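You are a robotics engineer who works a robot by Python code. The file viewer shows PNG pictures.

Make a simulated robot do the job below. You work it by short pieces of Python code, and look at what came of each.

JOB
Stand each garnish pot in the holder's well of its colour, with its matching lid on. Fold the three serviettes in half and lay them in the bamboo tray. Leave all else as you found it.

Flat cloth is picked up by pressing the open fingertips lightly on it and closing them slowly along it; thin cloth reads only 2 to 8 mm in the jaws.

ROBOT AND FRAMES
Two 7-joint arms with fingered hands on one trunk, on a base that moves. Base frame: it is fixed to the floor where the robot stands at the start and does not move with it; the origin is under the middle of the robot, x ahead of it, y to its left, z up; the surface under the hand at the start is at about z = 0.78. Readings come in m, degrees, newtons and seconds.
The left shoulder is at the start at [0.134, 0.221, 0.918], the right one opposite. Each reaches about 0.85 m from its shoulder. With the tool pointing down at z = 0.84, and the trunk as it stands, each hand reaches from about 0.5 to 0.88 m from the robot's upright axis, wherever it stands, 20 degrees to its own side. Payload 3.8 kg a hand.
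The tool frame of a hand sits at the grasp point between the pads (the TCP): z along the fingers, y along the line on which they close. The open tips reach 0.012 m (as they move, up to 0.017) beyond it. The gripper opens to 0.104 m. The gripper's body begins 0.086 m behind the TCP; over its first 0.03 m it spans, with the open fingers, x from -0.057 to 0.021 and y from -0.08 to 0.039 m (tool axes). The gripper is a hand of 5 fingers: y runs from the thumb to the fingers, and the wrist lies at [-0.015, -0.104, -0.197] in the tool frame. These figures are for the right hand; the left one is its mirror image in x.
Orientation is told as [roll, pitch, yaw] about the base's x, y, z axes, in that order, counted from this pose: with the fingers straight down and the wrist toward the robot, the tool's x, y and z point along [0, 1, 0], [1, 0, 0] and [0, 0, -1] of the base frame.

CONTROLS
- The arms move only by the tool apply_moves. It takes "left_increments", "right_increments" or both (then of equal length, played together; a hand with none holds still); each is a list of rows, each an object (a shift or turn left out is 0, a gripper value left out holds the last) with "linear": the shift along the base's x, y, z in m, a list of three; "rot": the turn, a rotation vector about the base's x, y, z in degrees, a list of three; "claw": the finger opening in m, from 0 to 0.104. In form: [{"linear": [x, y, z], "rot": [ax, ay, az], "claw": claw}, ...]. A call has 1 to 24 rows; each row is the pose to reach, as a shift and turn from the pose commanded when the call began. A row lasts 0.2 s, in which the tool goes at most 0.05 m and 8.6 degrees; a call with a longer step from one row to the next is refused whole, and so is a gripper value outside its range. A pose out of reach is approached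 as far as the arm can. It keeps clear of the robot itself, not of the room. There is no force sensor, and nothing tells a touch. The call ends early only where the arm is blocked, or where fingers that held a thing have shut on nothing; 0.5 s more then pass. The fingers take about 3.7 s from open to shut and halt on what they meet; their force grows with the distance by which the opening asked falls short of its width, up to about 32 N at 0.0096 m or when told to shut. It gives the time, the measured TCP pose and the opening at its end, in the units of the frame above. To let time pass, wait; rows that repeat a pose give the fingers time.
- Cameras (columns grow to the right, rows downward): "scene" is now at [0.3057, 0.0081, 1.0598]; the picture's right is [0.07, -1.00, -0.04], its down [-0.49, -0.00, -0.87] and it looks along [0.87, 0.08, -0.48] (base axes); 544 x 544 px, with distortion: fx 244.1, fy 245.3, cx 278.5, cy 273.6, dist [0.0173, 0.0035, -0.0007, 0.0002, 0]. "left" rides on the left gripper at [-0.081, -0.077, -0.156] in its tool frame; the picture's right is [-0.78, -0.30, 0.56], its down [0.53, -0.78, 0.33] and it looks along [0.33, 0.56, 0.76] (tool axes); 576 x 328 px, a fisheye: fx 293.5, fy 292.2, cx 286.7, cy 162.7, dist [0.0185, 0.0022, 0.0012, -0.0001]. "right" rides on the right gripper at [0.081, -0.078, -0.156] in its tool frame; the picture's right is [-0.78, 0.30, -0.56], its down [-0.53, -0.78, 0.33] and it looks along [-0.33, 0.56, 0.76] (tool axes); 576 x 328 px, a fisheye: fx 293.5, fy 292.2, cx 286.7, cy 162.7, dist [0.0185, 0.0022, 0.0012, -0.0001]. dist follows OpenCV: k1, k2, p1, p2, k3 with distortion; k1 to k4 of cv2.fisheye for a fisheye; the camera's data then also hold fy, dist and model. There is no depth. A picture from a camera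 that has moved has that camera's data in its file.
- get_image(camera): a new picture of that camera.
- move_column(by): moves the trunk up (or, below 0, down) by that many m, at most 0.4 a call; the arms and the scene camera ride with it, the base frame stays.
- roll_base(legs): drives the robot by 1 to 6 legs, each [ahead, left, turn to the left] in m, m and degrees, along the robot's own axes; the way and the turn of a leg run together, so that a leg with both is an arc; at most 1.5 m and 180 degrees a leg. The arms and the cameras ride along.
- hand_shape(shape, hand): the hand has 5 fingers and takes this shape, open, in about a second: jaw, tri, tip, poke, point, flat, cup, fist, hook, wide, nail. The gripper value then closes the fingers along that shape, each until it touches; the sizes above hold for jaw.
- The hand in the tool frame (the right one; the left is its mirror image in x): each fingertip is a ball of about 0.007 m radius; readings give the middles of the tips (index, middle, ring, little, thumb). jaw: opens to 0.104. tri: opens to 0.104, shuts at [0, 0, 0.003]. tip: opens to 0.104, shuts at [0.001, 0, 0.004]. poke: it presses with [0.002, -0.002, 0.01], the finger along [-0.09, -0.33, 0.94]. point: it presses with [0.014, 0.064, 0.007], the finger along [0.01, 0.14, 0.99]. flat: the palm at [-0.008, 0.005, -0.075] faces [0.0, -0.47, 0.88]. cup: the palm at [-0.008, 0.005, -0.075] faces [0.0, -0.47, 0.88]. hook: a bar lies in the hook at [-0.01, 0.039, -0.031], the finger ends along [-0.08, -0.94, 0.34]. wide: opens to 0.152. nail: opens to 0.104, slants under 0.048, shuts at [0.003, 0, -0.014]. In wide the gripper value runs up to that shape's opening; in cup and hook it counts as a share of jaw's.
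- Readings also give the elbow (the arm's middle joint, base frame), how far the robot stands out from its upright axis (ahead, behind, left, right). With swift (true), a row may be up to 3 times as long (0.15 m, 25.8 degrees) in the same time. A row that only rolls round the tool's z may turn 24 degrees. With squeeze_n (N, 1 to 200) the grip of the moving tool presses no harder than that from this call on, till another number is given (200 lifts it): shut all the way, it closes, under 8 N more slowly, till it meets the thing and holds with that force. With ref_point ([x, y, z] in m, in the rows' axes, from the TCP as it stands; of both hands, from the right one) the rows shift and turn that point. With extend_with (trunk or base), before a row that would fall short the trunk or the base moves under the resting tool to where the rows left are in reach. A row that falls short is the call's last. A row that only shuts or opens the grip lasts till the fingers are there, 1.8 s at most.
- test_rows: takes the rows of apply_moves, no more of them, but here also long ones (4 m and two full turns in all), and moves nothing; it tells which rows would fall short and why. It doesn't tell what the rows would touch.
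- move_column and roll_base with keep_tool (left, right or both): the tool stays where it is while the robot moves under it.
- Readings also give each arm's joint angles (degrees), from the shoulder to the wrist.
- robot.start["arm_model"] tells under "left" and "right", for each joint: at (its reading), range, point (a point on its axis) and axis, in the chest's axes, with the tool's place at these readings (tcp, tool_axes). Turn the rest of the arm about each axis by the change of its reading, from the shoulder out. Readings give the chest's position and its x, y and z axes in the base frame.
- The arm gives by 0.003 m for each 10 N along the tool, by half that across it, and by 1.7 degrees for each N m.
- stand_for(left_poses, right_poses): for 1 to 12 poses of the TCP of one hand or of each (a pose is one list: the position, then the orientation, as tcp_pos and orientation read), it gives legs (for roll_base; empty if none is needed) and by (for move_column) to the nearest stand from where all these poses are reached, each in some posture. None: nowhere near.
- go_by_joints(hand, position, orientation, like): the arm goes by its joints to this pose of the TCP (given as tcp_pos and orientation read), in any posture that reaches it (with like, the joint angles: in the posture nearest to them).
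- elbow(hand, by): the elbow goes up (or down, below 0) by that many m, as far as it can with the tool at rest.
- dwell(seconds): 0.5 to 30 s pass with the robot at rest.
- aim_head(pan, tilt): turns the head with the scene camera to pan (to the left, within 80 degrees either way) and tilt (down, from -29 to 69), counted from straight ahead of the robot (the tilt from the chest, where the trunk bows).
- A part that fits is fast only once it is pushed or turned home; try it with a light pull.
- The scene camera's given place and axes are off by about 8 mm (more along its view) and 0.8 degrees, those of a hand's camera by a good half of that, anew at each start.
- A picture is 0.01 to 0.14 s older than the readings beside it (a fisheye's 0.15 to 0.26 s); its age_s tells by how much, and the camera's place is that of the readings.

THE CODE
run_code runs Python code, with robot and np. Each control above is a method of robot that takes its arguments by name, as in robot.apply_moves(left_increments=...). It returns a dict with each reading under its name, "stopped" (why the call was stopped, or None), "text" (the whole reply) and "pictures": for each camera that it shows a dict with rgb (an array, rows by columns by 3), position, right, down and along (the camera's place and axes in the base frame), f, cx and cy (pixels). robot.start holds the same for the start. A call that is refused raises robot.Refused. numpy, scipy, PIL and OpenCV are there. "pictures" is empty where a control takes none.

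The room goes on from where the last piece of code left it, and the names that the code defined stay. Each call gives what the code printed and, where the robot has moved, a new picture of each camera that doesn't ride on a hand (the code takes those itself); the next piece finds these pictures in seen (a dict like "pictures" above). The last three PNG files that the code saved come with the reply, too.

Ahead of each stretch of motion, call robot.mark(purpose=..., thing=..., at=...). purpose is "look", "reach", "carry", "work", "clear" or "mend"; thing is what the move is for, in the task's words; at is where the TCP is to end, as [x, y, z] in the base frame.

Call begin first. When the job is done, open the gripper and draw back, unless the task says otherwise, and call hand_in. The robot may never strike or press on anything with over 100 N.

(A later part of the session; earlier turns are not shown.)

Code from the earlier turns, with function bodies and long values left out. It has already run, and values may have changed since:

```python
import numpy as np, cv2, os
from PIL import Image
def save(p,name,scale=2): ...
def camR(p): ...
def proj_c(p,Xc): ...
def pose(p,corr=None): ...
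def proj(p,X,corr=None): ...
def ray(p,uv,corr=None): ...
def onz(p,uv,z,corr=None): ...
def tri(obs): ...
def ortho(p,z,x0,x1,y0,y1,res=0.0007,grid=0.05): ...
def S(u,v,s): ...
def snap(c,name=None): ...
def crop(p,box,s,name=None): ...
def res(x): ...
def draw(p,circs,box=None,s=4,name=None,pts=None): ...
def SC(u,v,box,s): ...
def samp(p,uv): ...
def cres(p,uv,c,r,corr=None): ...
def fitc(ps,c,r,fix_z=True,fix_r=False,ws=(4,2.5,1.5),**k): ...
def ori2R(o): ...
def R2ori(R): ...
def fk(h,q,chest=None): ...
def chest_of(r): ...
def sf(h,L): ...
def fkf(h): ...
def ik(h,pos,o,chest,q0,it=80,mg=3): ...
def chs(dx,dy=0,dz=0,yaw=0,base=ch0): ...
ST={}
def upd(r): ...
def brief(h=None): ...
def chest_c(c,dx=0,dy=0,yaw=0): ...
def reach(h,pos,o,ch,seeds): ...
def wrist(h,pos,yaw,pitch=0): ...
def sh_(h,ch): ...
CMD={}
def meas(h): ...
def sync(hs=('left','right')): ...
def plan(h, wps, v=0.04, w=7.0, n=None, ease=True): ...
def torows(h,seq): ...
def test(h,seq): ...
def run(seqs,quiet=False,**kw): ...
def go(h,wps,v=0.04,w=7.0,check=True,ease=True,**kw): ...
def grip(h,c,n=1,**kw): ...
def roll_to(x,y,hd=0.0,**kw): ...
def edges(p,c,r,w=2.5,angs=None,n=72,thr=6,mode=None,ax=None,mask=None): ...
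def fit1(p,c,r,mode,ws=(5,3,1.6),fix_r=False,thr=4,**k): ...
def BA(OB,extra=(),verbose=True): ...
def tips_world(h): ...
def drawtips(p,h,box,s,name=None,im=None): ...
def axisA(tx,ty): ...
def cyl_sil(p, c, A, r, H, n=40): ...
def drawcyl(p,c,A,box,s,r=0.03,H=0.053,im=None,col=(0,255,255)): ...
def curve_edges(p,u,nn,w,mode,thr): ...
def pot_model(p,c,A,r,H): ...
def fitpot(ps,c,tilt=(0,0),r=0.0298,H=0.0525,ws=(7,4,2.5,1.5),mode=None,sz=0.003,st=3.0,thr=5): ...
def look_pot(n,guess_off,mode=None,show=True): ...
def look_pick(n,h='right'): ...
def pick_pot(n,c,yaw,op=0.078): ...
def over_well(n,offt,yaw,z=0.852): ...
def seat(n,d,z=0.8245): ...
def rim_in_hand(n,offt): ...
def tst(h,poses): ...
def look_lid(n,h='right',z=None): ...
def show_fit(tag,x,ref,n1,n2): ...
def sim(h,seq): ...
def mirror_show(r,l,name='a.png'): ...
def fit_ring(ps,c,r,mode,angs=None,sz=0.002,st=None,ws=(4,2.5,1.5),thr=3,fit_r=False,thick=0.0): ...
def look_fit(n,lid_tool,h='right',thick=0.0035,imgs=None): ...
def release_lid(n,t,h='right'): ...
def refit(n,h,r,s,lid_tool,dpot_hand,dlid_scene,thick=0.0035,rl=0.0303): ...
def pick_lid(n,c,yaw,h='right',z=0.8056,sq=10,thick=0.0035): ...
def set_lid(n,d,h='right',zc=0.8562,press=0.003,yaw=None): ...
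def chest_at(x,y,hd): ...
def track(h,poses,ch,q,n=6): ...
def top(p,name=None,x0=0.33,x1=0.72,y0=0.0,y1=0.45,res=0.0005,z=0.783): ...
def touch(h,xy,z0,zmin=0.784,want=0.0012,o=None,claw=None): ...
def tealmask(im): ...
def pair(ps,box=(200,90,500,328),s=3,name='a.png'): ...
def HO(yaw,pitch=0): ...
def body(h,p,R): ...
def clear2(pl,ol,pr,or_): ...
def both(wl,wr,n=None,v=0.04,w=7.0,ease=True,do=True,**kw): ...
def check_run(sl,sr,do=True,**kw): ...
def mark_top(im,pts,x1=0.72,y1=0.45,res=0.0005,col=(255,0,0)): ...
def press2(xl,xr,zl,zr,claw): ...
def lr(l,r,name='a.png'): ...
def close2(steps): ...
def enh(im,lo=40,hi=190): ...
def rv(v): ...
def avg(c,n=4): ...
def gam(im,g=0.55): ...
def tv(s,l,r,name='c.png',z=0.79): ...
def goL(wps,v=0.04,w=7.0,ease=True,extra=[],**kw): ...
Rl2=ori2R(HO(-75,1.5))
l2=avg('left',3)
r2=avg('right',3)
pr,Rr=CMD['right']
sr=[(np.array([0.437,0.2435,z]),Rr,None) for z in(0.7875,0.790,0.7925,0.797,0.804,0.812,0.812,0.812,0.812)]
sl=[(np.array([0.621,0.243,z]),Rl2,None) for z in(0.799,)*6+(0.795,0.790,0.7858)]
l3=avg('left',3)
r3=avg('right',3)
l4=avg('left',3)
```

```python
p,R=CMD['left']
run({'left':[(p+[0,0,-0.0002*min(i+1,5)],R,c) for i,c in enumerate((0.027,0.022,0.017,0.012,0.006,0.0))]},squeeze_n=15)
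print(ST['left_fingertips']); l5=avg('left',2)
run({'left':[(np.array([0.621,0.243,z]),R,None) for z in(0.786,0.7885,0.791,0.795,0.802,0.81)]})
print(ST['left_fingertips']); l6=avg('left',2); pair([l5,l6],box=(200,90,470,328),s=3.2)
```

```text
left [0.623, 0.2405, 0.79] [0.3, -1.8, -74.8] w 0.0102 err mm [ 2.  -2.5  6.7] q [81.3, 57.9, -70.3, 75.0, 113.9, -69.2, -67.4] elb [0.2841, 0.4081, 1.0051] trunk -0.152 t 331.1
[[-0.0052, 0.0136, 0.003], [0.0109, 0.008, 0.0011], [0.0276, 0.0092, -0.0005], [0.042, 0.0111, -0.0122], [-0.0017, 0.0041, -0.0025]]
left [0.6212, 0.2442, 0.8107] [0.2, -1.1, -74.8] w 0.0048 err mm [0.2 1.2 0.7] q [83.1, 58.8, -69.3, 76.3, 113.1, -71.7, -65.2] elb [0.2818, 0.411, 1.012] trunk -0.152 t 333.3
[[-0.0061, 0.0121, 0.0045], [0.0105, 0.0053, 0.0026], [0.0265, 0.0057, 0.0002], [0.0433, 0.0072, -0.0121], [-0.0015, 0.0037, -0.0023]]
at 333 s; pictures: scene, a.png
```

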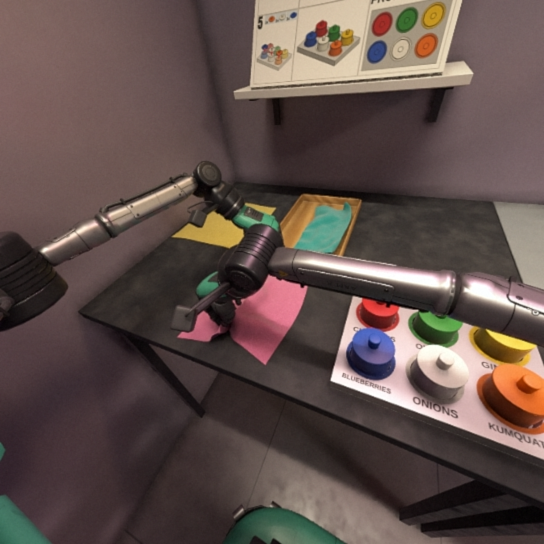

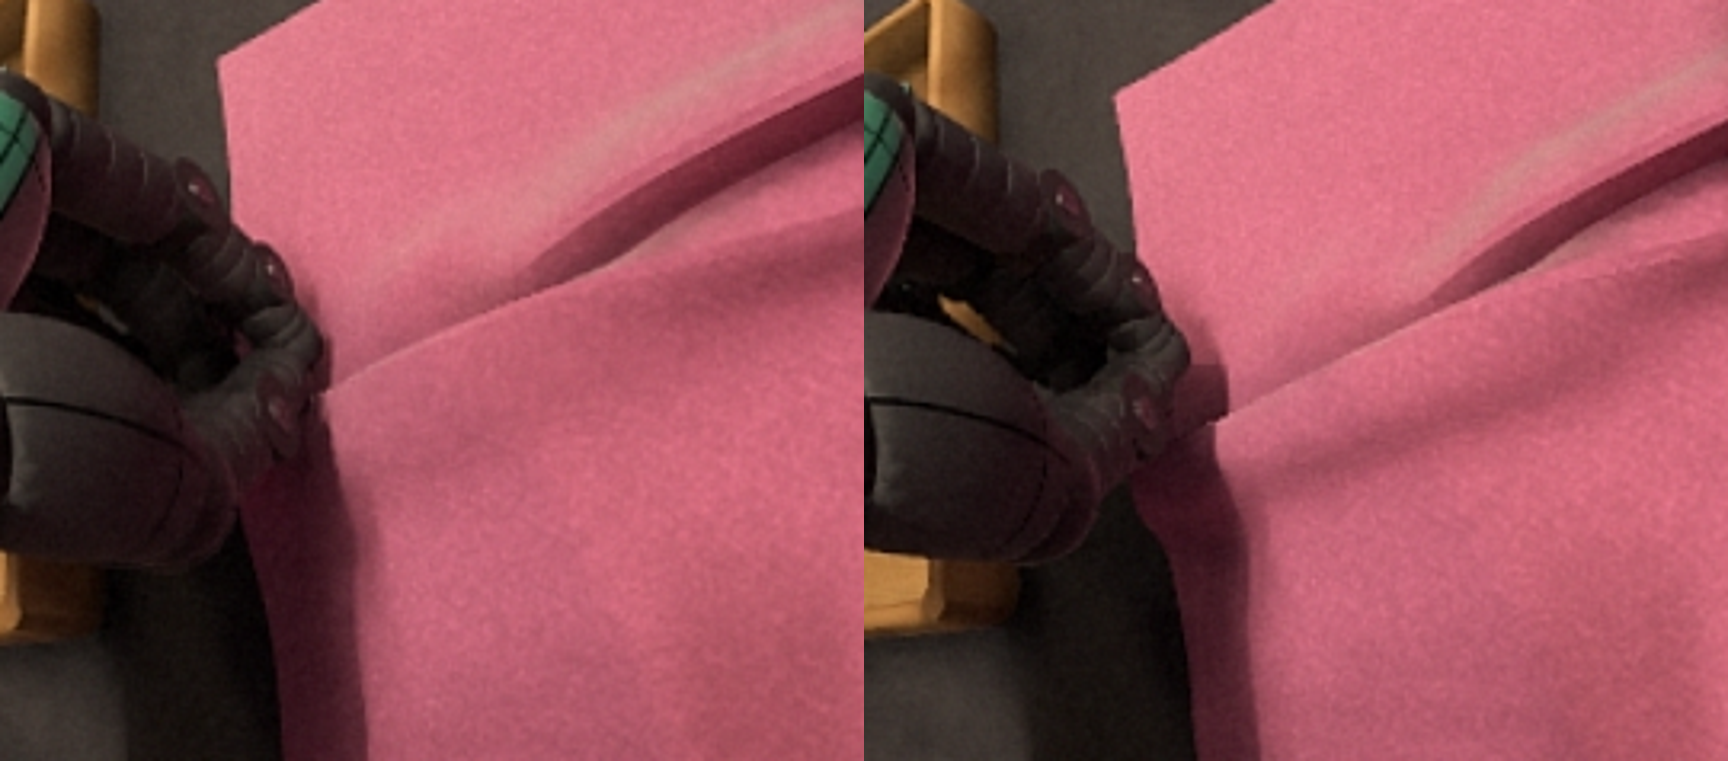

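```python
robot.mark(purpose='mend',thing='pink serviette',at=[0.618,0.243,0.79])
grip('left',0.045); print(ST['left_fingertips'])
l7=avg('left',6); r7=avg('right',3); Image.fromarray(gam(crop(l7,(240,100,480,300),6),0.7)).save('a.png'); Image.fromarray(np.hstack([mark_top(top(l7,z=0.778),tips_world('left')),top(r7,z=0.781)])).save('b.png')
```

```text
left [0.6213, 0.244, 0.8104] [0.1, -1.1, -74.9] w 0.0448 err mm [0.3 1.  0.4] q [83.1, 58.7, -69.3, 76.2, 113.1, -71.7, -65.2] elb [0.283, 0.4112, 1.012] trunk -0.152 t 334.3
[[-0.0056, 0.0287, 0.0047], [0.011, 0.03, 0.0042], [0.0278, 0.0298, 0.0007], [0.0428, 0.0319, -0.0118], [0.001, -0.0309, 0.0031]]
at 334 s; pictures: scene, a.png, b.png
```

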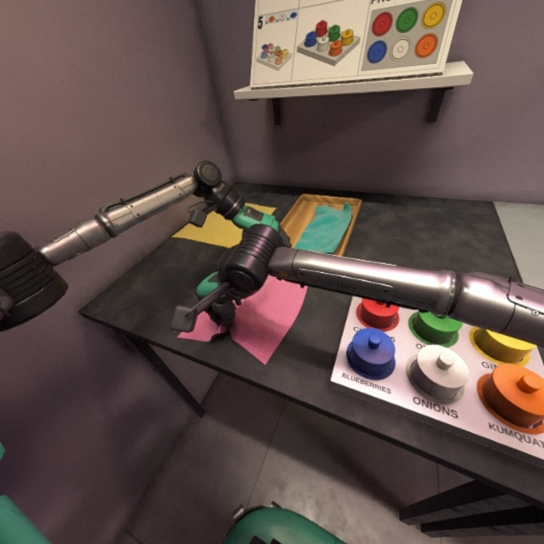

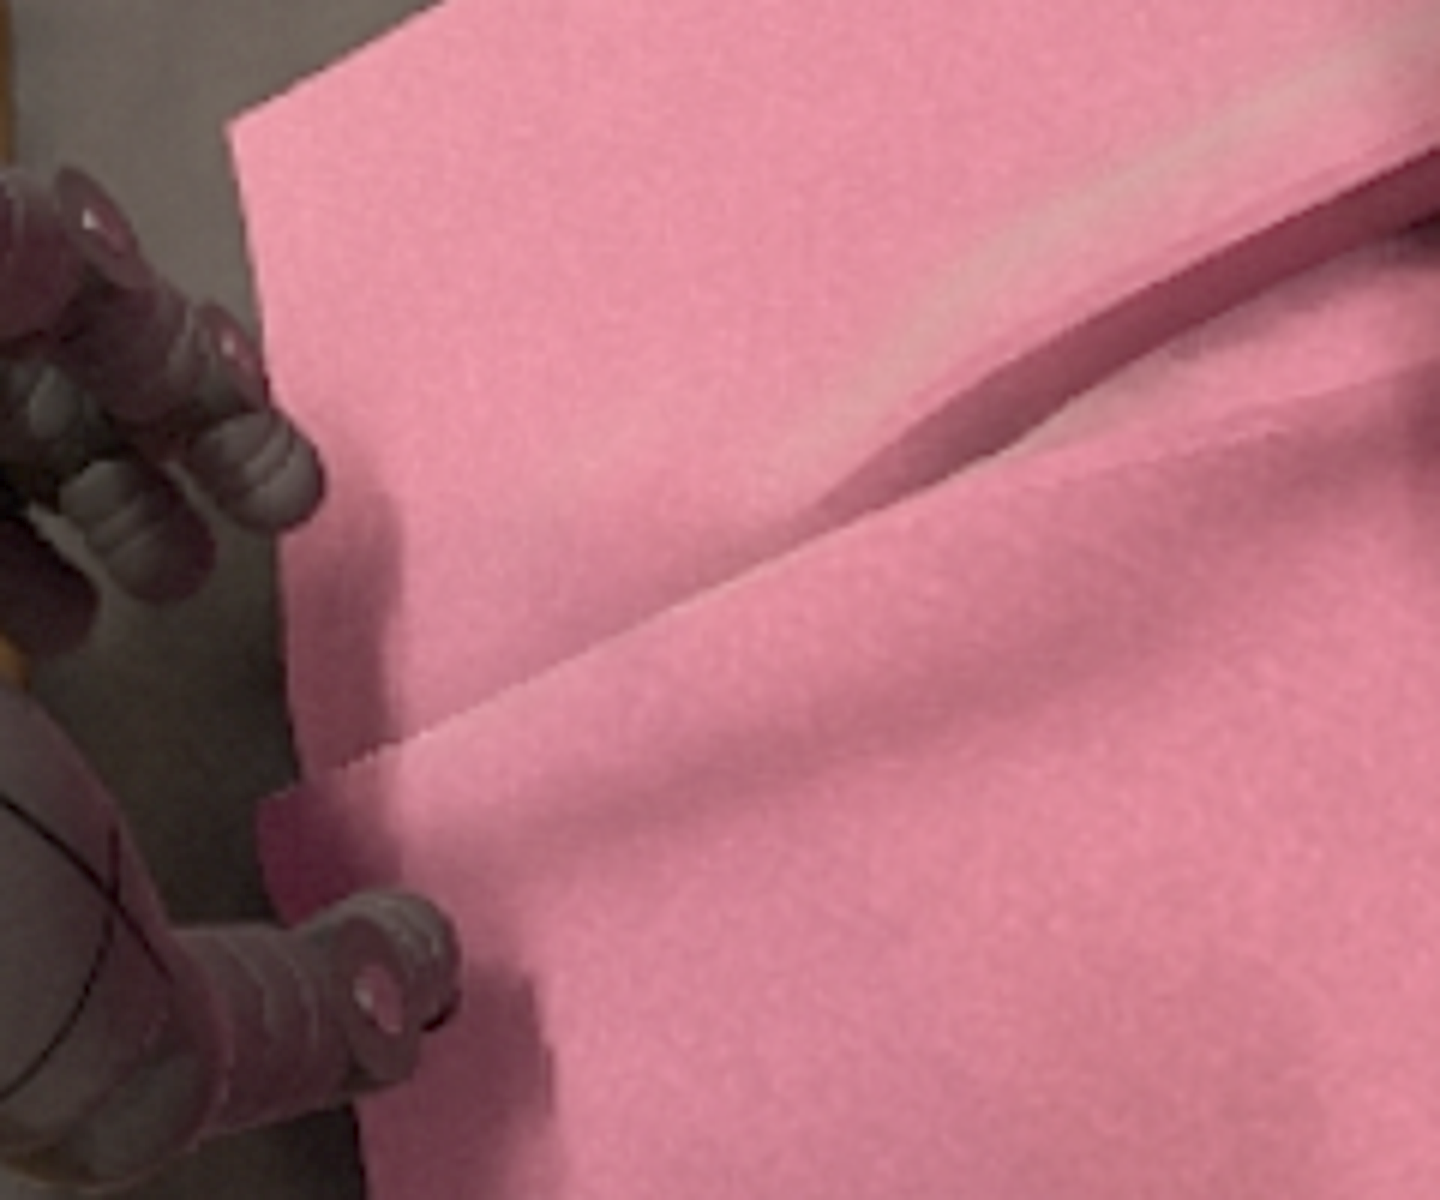

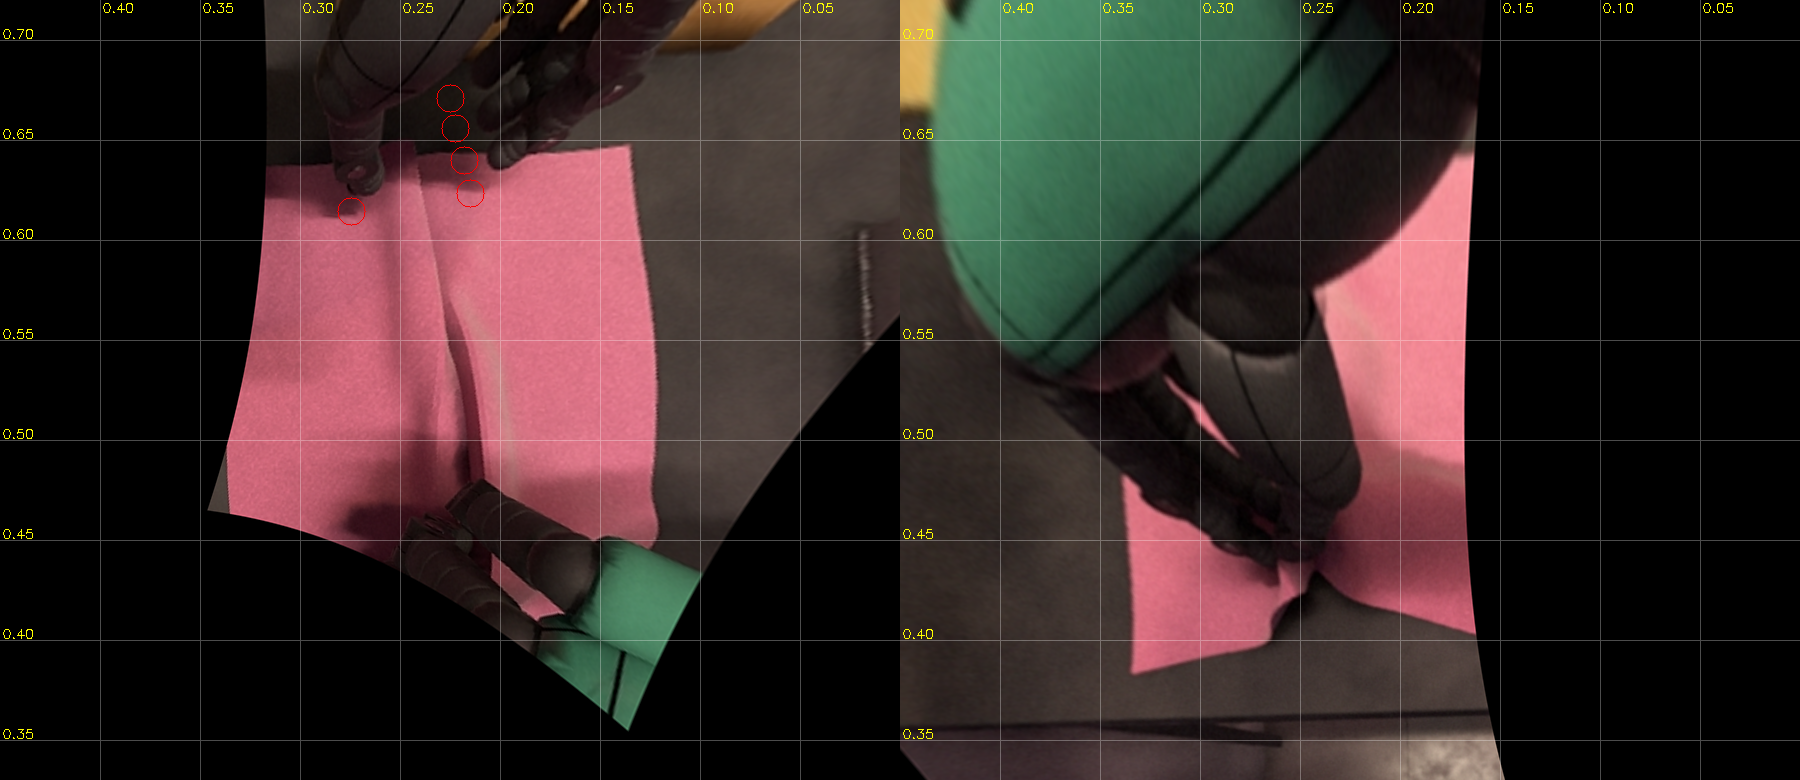

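```python
R=ori2R(HO(-75,1.0)); p0=np.array([0.616,0.249,0.7875]); d=np.array([-0.26,0.966,0])
run({'left':[(np.array([0.618,0.247,0.804]),R,0.04),(p0+[0,0,0.010],R,0.037),(p0+[0,0,0.004],R,0.037),(p0,R,0.037)]})
print(ST['left_fingertips']); l0=avg('left',2)
run({'left':[(p0+d*0.002*(i+1)+[0,0,-0.0002*(i+1)],R,0.037-0.004*(i+1)) for i in range(5)]},squeeze_n=15)
print(ST['left_fingertips']); l1=avg('left',3); Image.fromarray(np.hstack([gam(crop(x,(240,120,400,280),5.5),0.7) for x in(l0,l1)])).save('a.png')
```

```text
left [0.6164, 0.2498, 0.7909] [0.1, -0.7, -74.8] w 0.0382 err mm [0.4 0.8 3.4] q [80.8, 59.1, -69.3, 76.0, 112.8, -70.4, -67.0] elb [0.279, 0.412, 1.006] trunk -0.152 t 335.6
[[-0.0064, 0.0249, 0.0036], [0.0112, 0.026, 0.0039], [0.0281, 0.0269, 0.0002], [0.0431, 0.0285, -0.012], [-0.0004, -0.0263, 0.0029]]
left [0.6145, 0.2563, 0.79] [0.1, -1.0, -74.9] w 0.0167 err mm [ 1.1 -2.4  3.5] q [81.6, 60.0, -71.0, 75.6, 114.6, -70.0, -68.5] elb [0.276, 0.4141, 1.009] trunk -0.152 t 337.1
[[-0.0065, 0.0135, 0.0036], [0.0104, 0.0141, 0.0035], [0.0282, 0.012, 0.0006], [0.0433, 0.013, -0.0118], [-0.0022, -0.0027, -0.0006]]
at 337 s; pictures: scene, a.png
```

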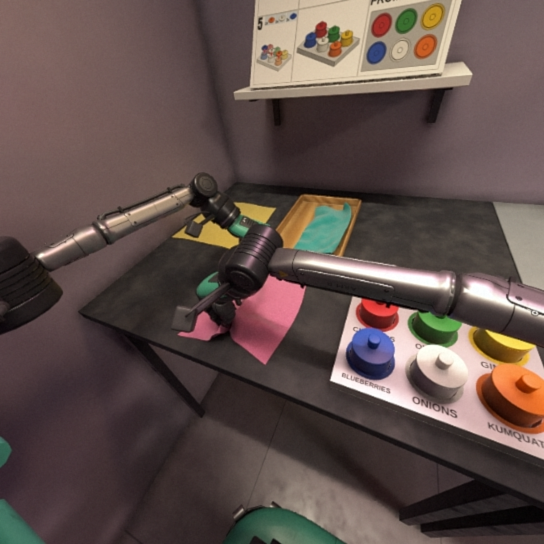

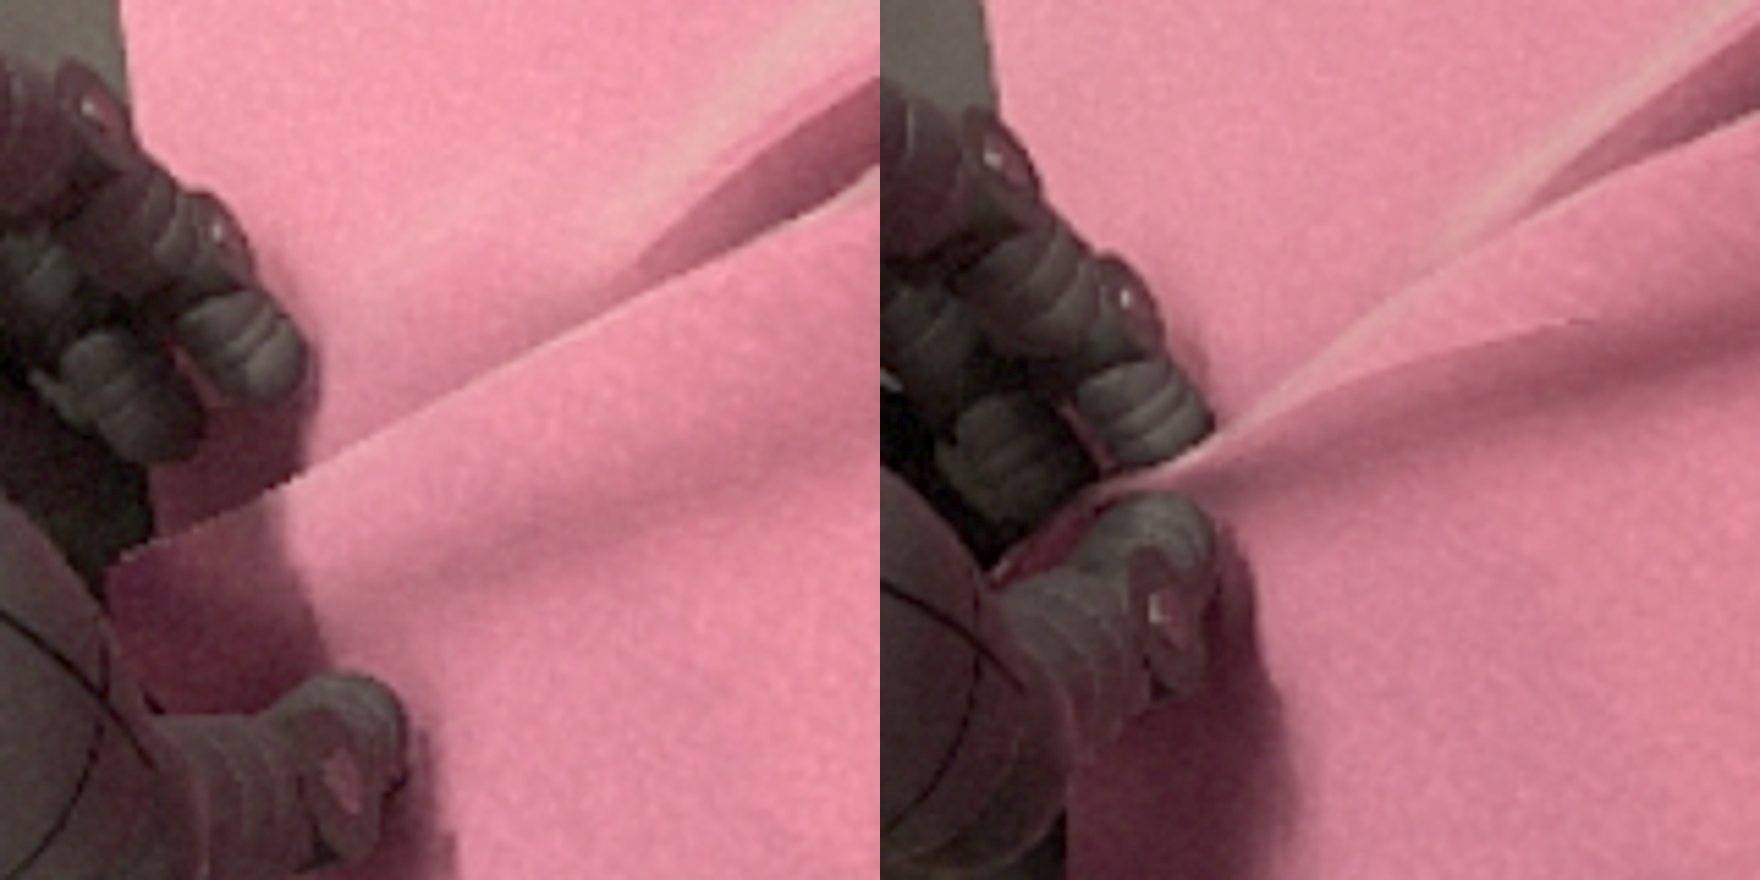

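```python
p,R=CMD['left']
run({'left':[(p+[0,0,0.0003*(i+1)],R,c) for i,c in enumerate((0.012,0.006))]+[(p+[0,0,0.0006],R,0.0)]},squeeze_n=15); print(ST['left_fingertips'])
robot.mark(purpose='work',thing='pink serviette',at=[0.617,0.25,0.812])
run({'left':[(np.array([0.615,y,z]),R,None) for y,z in((0.257,0.790),(0.256,0.795),(0.253,0.803),(0.251,0.812))]})
print(ST['left_fingertips']); l2=avg('left',2); pair([l1,l2],box=(200,90,470,328),s=3.2)
```

```text
left [0.6138, 0.2566, 0.7911] [0.1, -1.1, -75.0] w 0.0101 err mm [ 0.4 -2.1  4. ] q [81.7, 60.2, -71.0, 75.7, 114.7, -70.1, -68.6] elb [0.2759, 0.4149, 1.009] trunk -0.152 t 338.2
[[-0.0057, 0.0124, 0.0035], [0.0108, 0.0116, 0.0033], [0.0277, 0.0081, -0.0002], [0.0427, 0.01, -0.0116], [-0.0017, -0.004, 0.0006]]
left [0.6152, 0.2514, 0.8117] [0.0, -0.8, -75.0] w 0.0083 err mm [ 0.2  0.4 -0.3] q [83.5, 60.2, -70.1, 77.1, 113.7, -72.0, -65.7] elb [0.2768, 0.4151, 1.015] trunk -0.152 t 339.5
[[-0.0071, 0.0115, 0.0039], [0.0107, 0.01, 0.0026], [0.0275, 0.0053, -0.0008], [0.0421, 0.0087, -0.0124], [-0.0018, -0.0031, 0.0]]
at 339 s; pictures: scene, a.png
```

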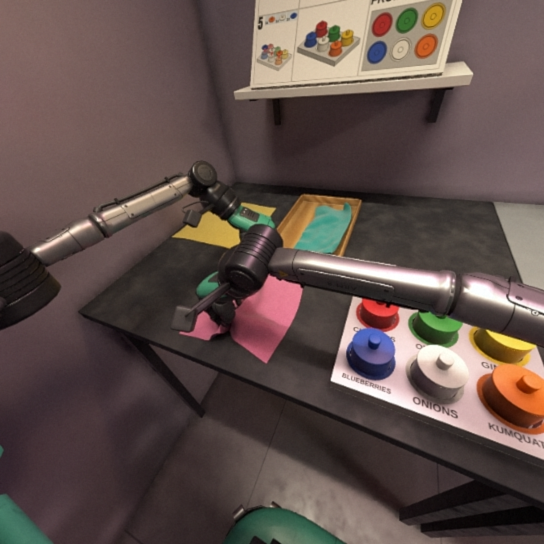

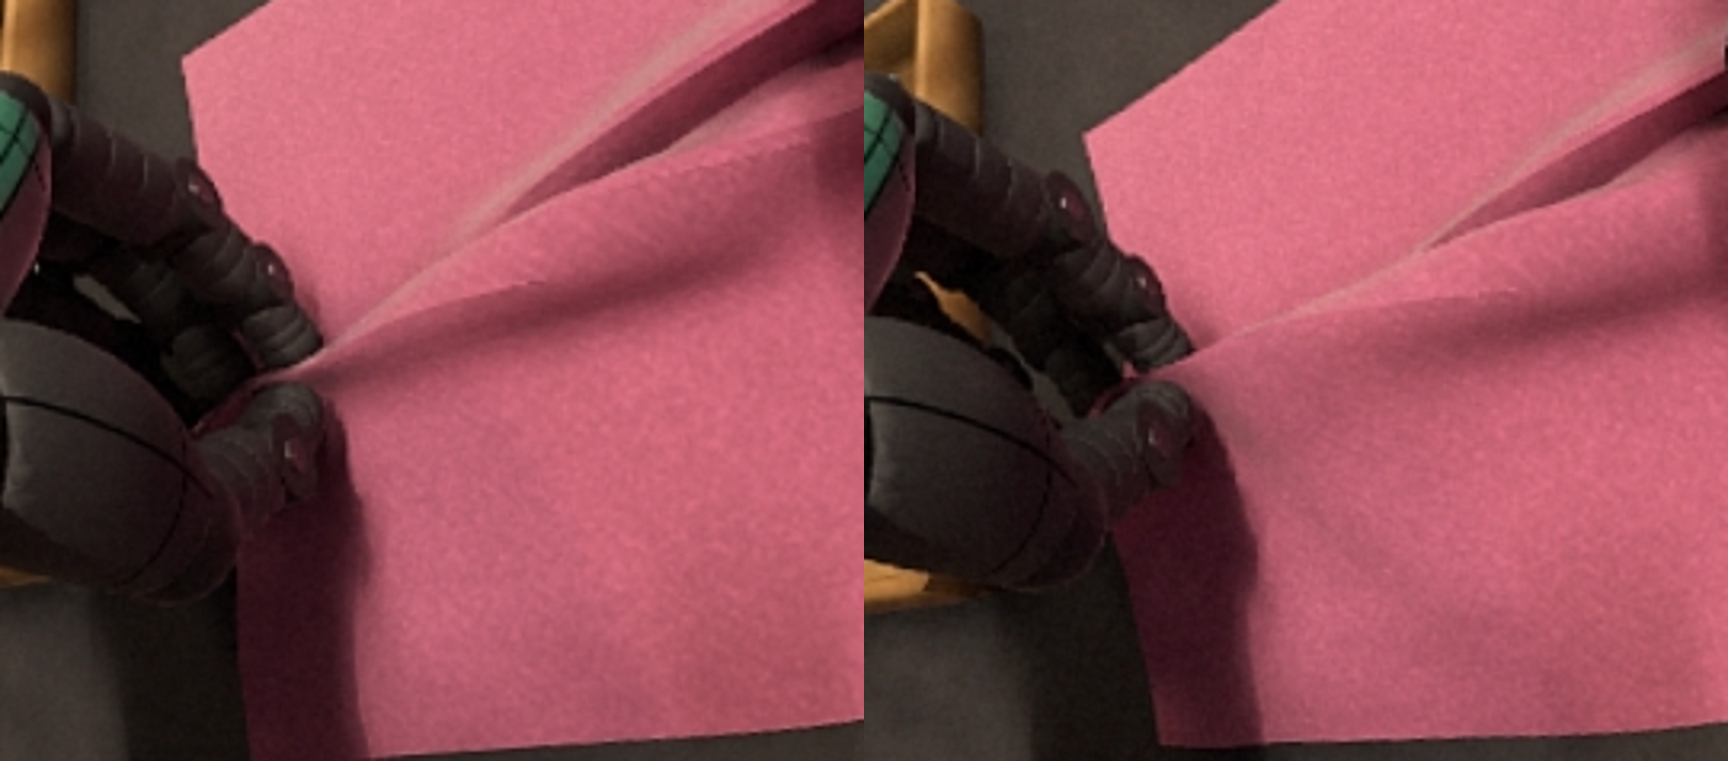

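```python
sync()
robot.mark(purpose='work',thing='pink serviette',at=[0.515,0.15,0.94])
both([([0.620,0.248,0.865],HO(-75),None,0.014),([0.630,0.238,0.922],HO(-71),None,0.016),([0.701,0.15,0.942],HO(-58,8),None,0.025)],
     [([0.437,0.244,0.865],HO(76),None,0.014),([0.445,0.237,0.922],HO(71),None,0.016),([0.515,0.152,0.942],HO(55,4),None,0.025)],w=5)
l=avg('left',2); r=avg('right',2); s=avg('scene',2)
Image.fromarray(np.vstack([np.array(crop(l,(0,0,576,328),2)),np.array(crop(r,(0,0,576,328),2))])).save('b.png'); crop(s,(170,170,420,390),4,'a.png')
```

```text
rows 14 hand gap, shelf gap [0.028 0.153] elbow y 0.418 ['every row is in reach']
left [0.701, 0.1499, 0.9426] [0.1, -8.2, -58.0] w 0.0079 err mm [ 0.  -0.1  0.6] q [96.8, 45.8, -68.2, 71.1, 106.0, -67.0, -37.4] elb [0.3381, 0.366, 1.0491] trunk -0.152 t 342.8
right [0.5161, 0.1514, 0.9421] [0.2, -4.3, 55.0] w 0.0047 err mm [ 1.1 -0.6  0.1] q [113.7, 8.4, -89.0, 93.6, -103.5, 56.9, -142.6] elb [0.4067, -0.28, 1.1159] trunk -0.152 t 342.8
at 345 s; pictures: scene, b.png, a.png
```

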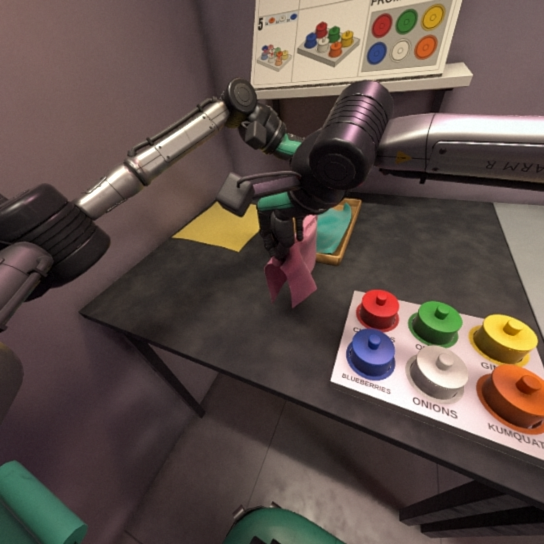

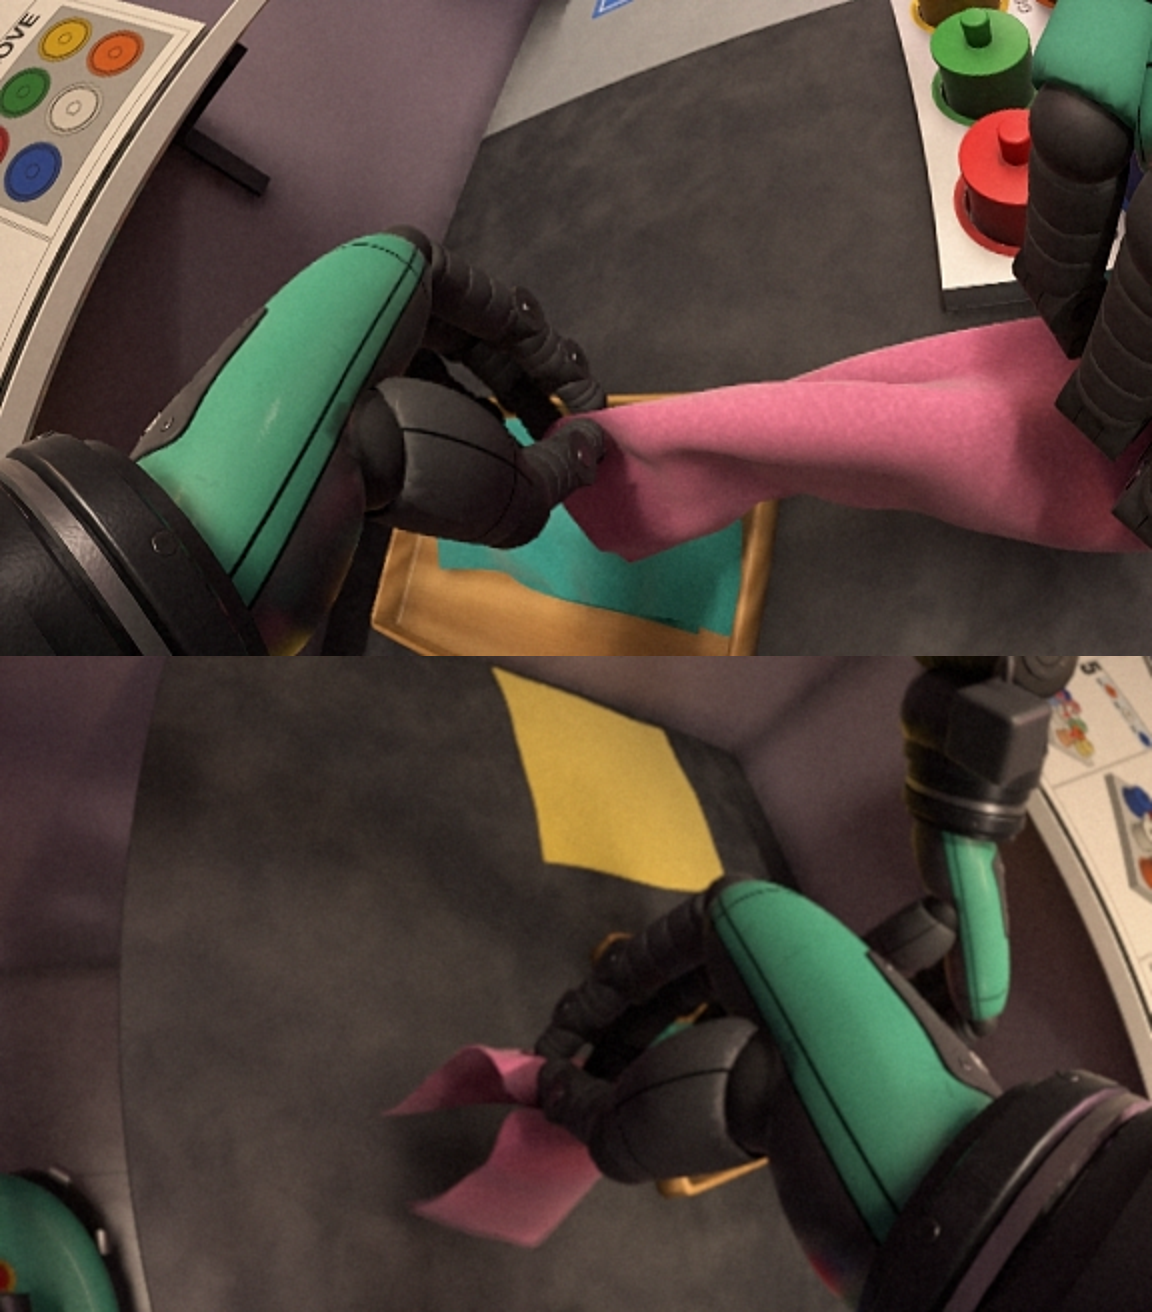

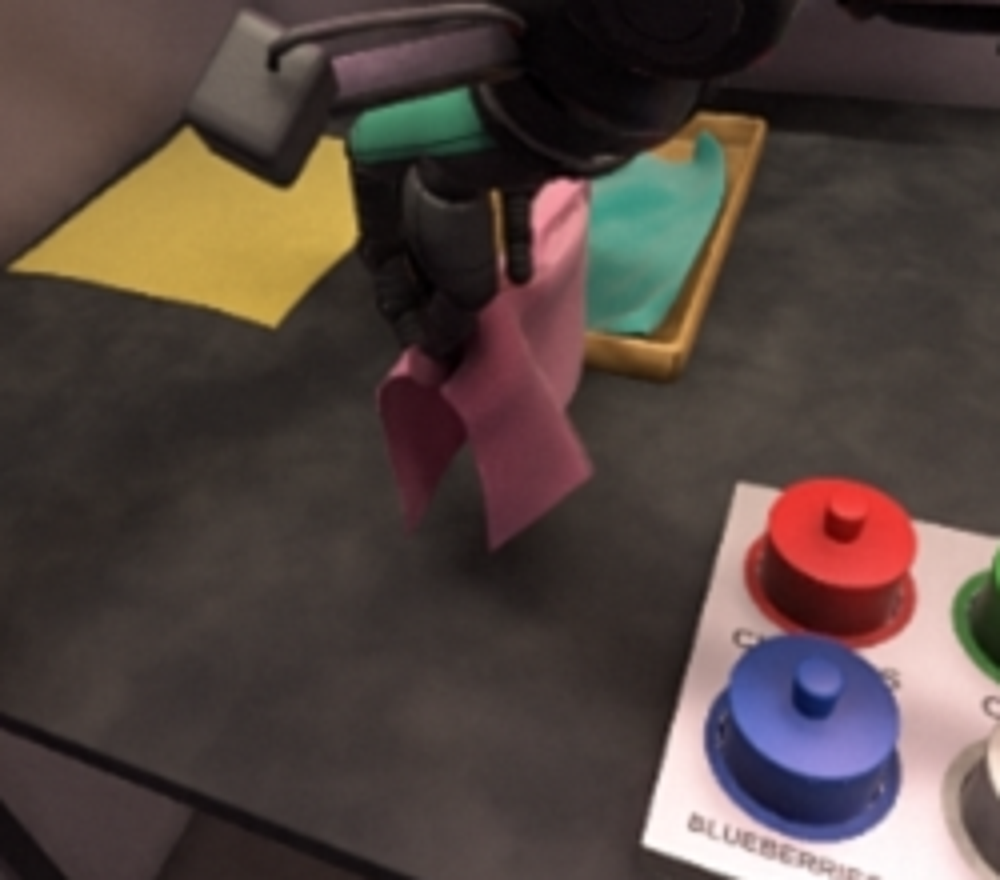

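```python
print(tri([(s,(170+408/4,170+531/4)),(r,(190,229))]),tri([(s,(170+490/4,170+551/4)),(r,(206,277.5))]),tri([(s,(170+592/4,170+472/4)),(r,(267,295))]))
robot.mark(purpose='carry',thing='pink serviette',at=[0.68,0.24,0.942])
def roll2(pts):
    bx,by,bh=ST['robot x, y, heading']; a=np.radians(bh); Rz=np.array([[np.cos(a),np.sin(a)],[-np.sin(a),np.cos(a)]]); prev=np.array([bx,by]); legs=[]
    for p in pts:
        d=Rz@(np.array(p)-prev); legs.append([float(d[0]),float(d[1]),0]); prev=np.array(p)
    upd(robot.roll_base(legs=legs)); sync(); brief()
roll2([(0.12,0.042),(0.203,0.042)])
s=snap('scene'); l=snap('left'); r=snap('right'); crop(s,(200,170,450,400),4,'a.png')
Image.fromarray(np.hstack([ortho(s,0.808,0.62,1.05,0.03,0.40,0.0006),ortho(l,0.805,0.62,1.05,0.03,0.40,0.0006),ortho(r,0.808,0.62,1.05,0.03,0.40,0.0006)])).save('b.png')
```

```text
(array([0.4826, 0.1642, 0.8466]), [[-0.5, 0.2], [0.9, 0.8]]) (array([0.4864, 0.1223, 0.8475]), [[0.9, -0.5], [-1.8, -1.1]]) (array([0.539 , 0.0938, 0.8547]), [[0.0, -0.0], [-0.1, -0.0]])
left [0.8626, 0.2348, 0.9416] [0.1, -8.2, -58.2] w 0.0054 jaw q [96.7, 45.9, -68.2, 71.2, 106.0, -66.9, -37.5] elb [0.499, 0.452, 1.0481]
right [0.677, 0.2373, 0.9412] [0.3, -4.1, 55.0] w 0.0047 jaw q [113.7, 8.3, -89.0, 93.5, -103.5, 57.0, -142.7] elb [0.5659, -0.194, 1.116]
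base [0.1956, 0.0404, -0.1] chest [0.2395, 0.04, 1.0744] pitch 13.9 trunk [-0.152, 0.304] out [0.73, 0.36, 0.48, 0.33] t 347.6 stopped None
at 349 s; pictures: scene, a.png, b.png
```

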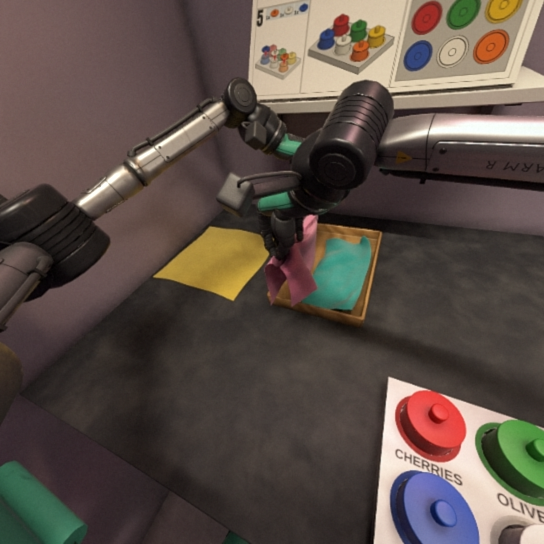

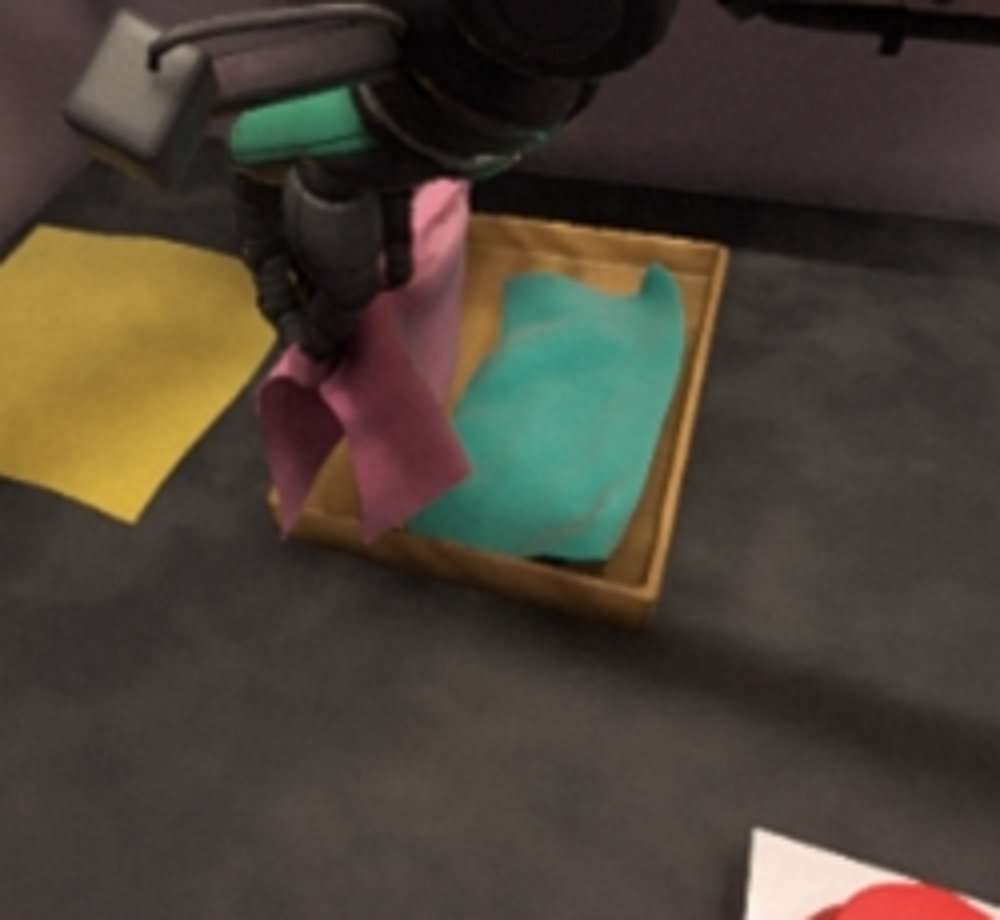

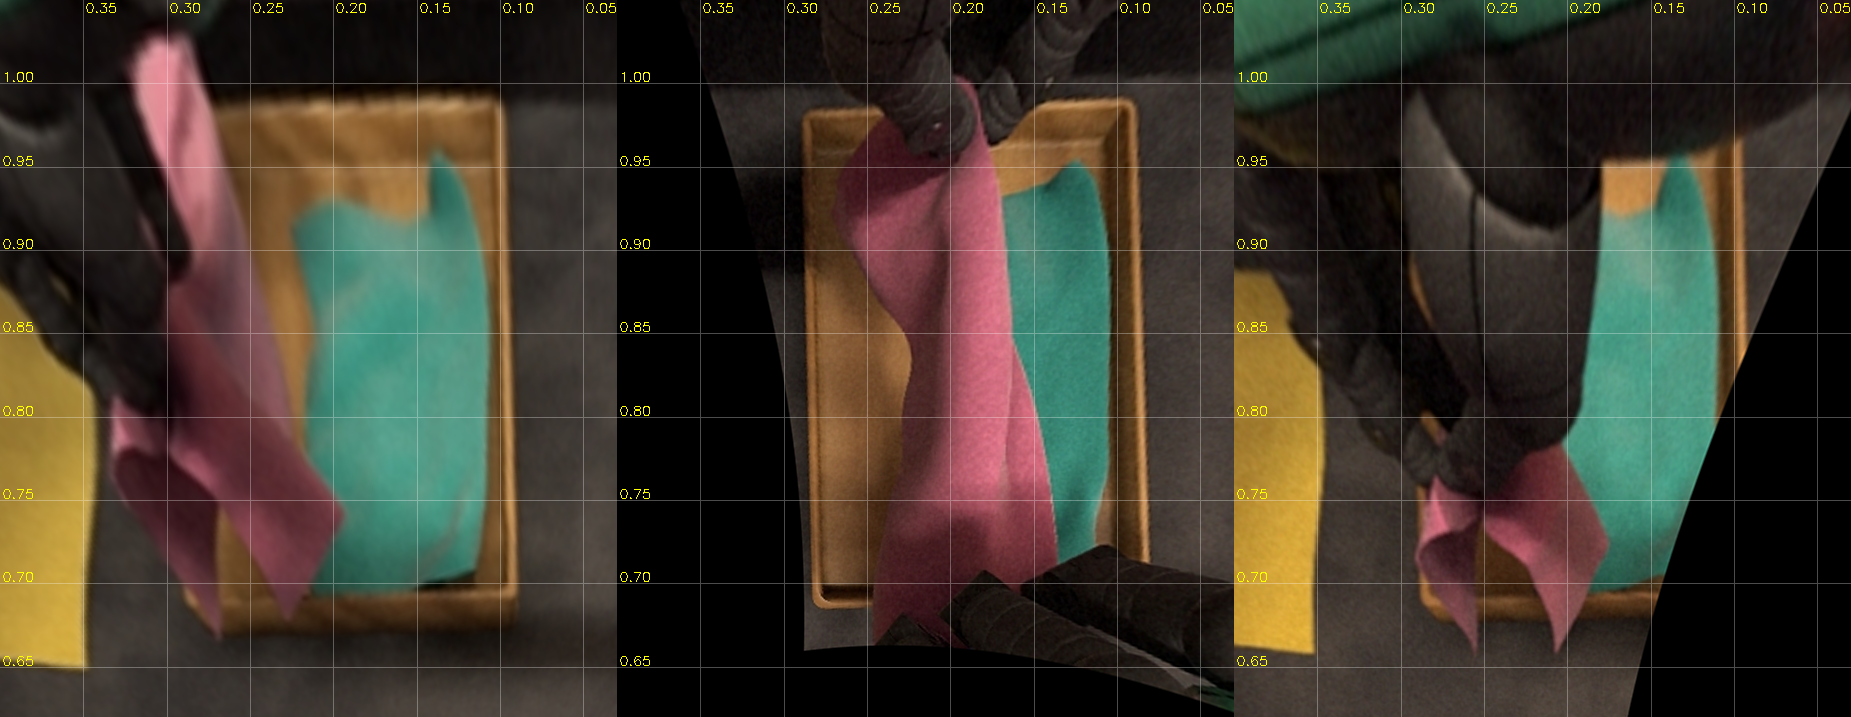

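```python
robot.mark(purpose='carry',thing='pink serviette',at=[0.75,0.255,0.812])
both([([0.900,0.175,0.936],HO(-56,26),None,0.022),([0.935,0.128,0.918],HO(-55,33),None,0.018),([0.936,0.152,0.893],HO(-55,29),None),([0.936,0.20,0.856],HO(-55,22),None)],
     [([0.714,0.176,0.940],HO(55,15),None,0.022),([0.749,0.128,0.920],HO(55,20),None,0.018),([0.750,0.152,0.893],HO(55,18),None),([0.750,0.20,0.856],HO(55,14),None)],v=0.014,w=5)
s=snap('scene'); crop(s,(200,170,450,400),4,'a.png'); l=snap('left'); r=snap('right')
Image.fromarray(np.vstack([np.array(crop(l,(0,0,576,328),2)),np.array(crop(r,(0,0,576,328),2))])).save('b.png'); tv(s,l,r,z=0.795)
```

```text
rows 15 hand gap, shelf gap [0.024 0.021] elbow y 0.458 ['every row is in reach']
left [0.9345, 0.1998, 0.8562] [0.4, -22.4, -55.2] w 0.0046 err mm [-1.5 -0.2  0.2] q [83.9, 33.8, -60.9, 53.0, 111.9, -51.7, -56.4] elb [0.5232, 0.4021, 0.991] trunk -0.152 t 352.7
right [0.7496, 0.1999, 0.857] [0.0, -14.0, 55.2] w 0.0047 err mm [-0.4 -0.1  1. ] q [101.1, 17.4, -93.6, 92.3, -117.8, 39.1, -147.2] elb [0.5638, -0.24, 1.0494] trunk -0.152 t 352.7
at 353 s; pictures: scene, a.png, b.png, c.png
```

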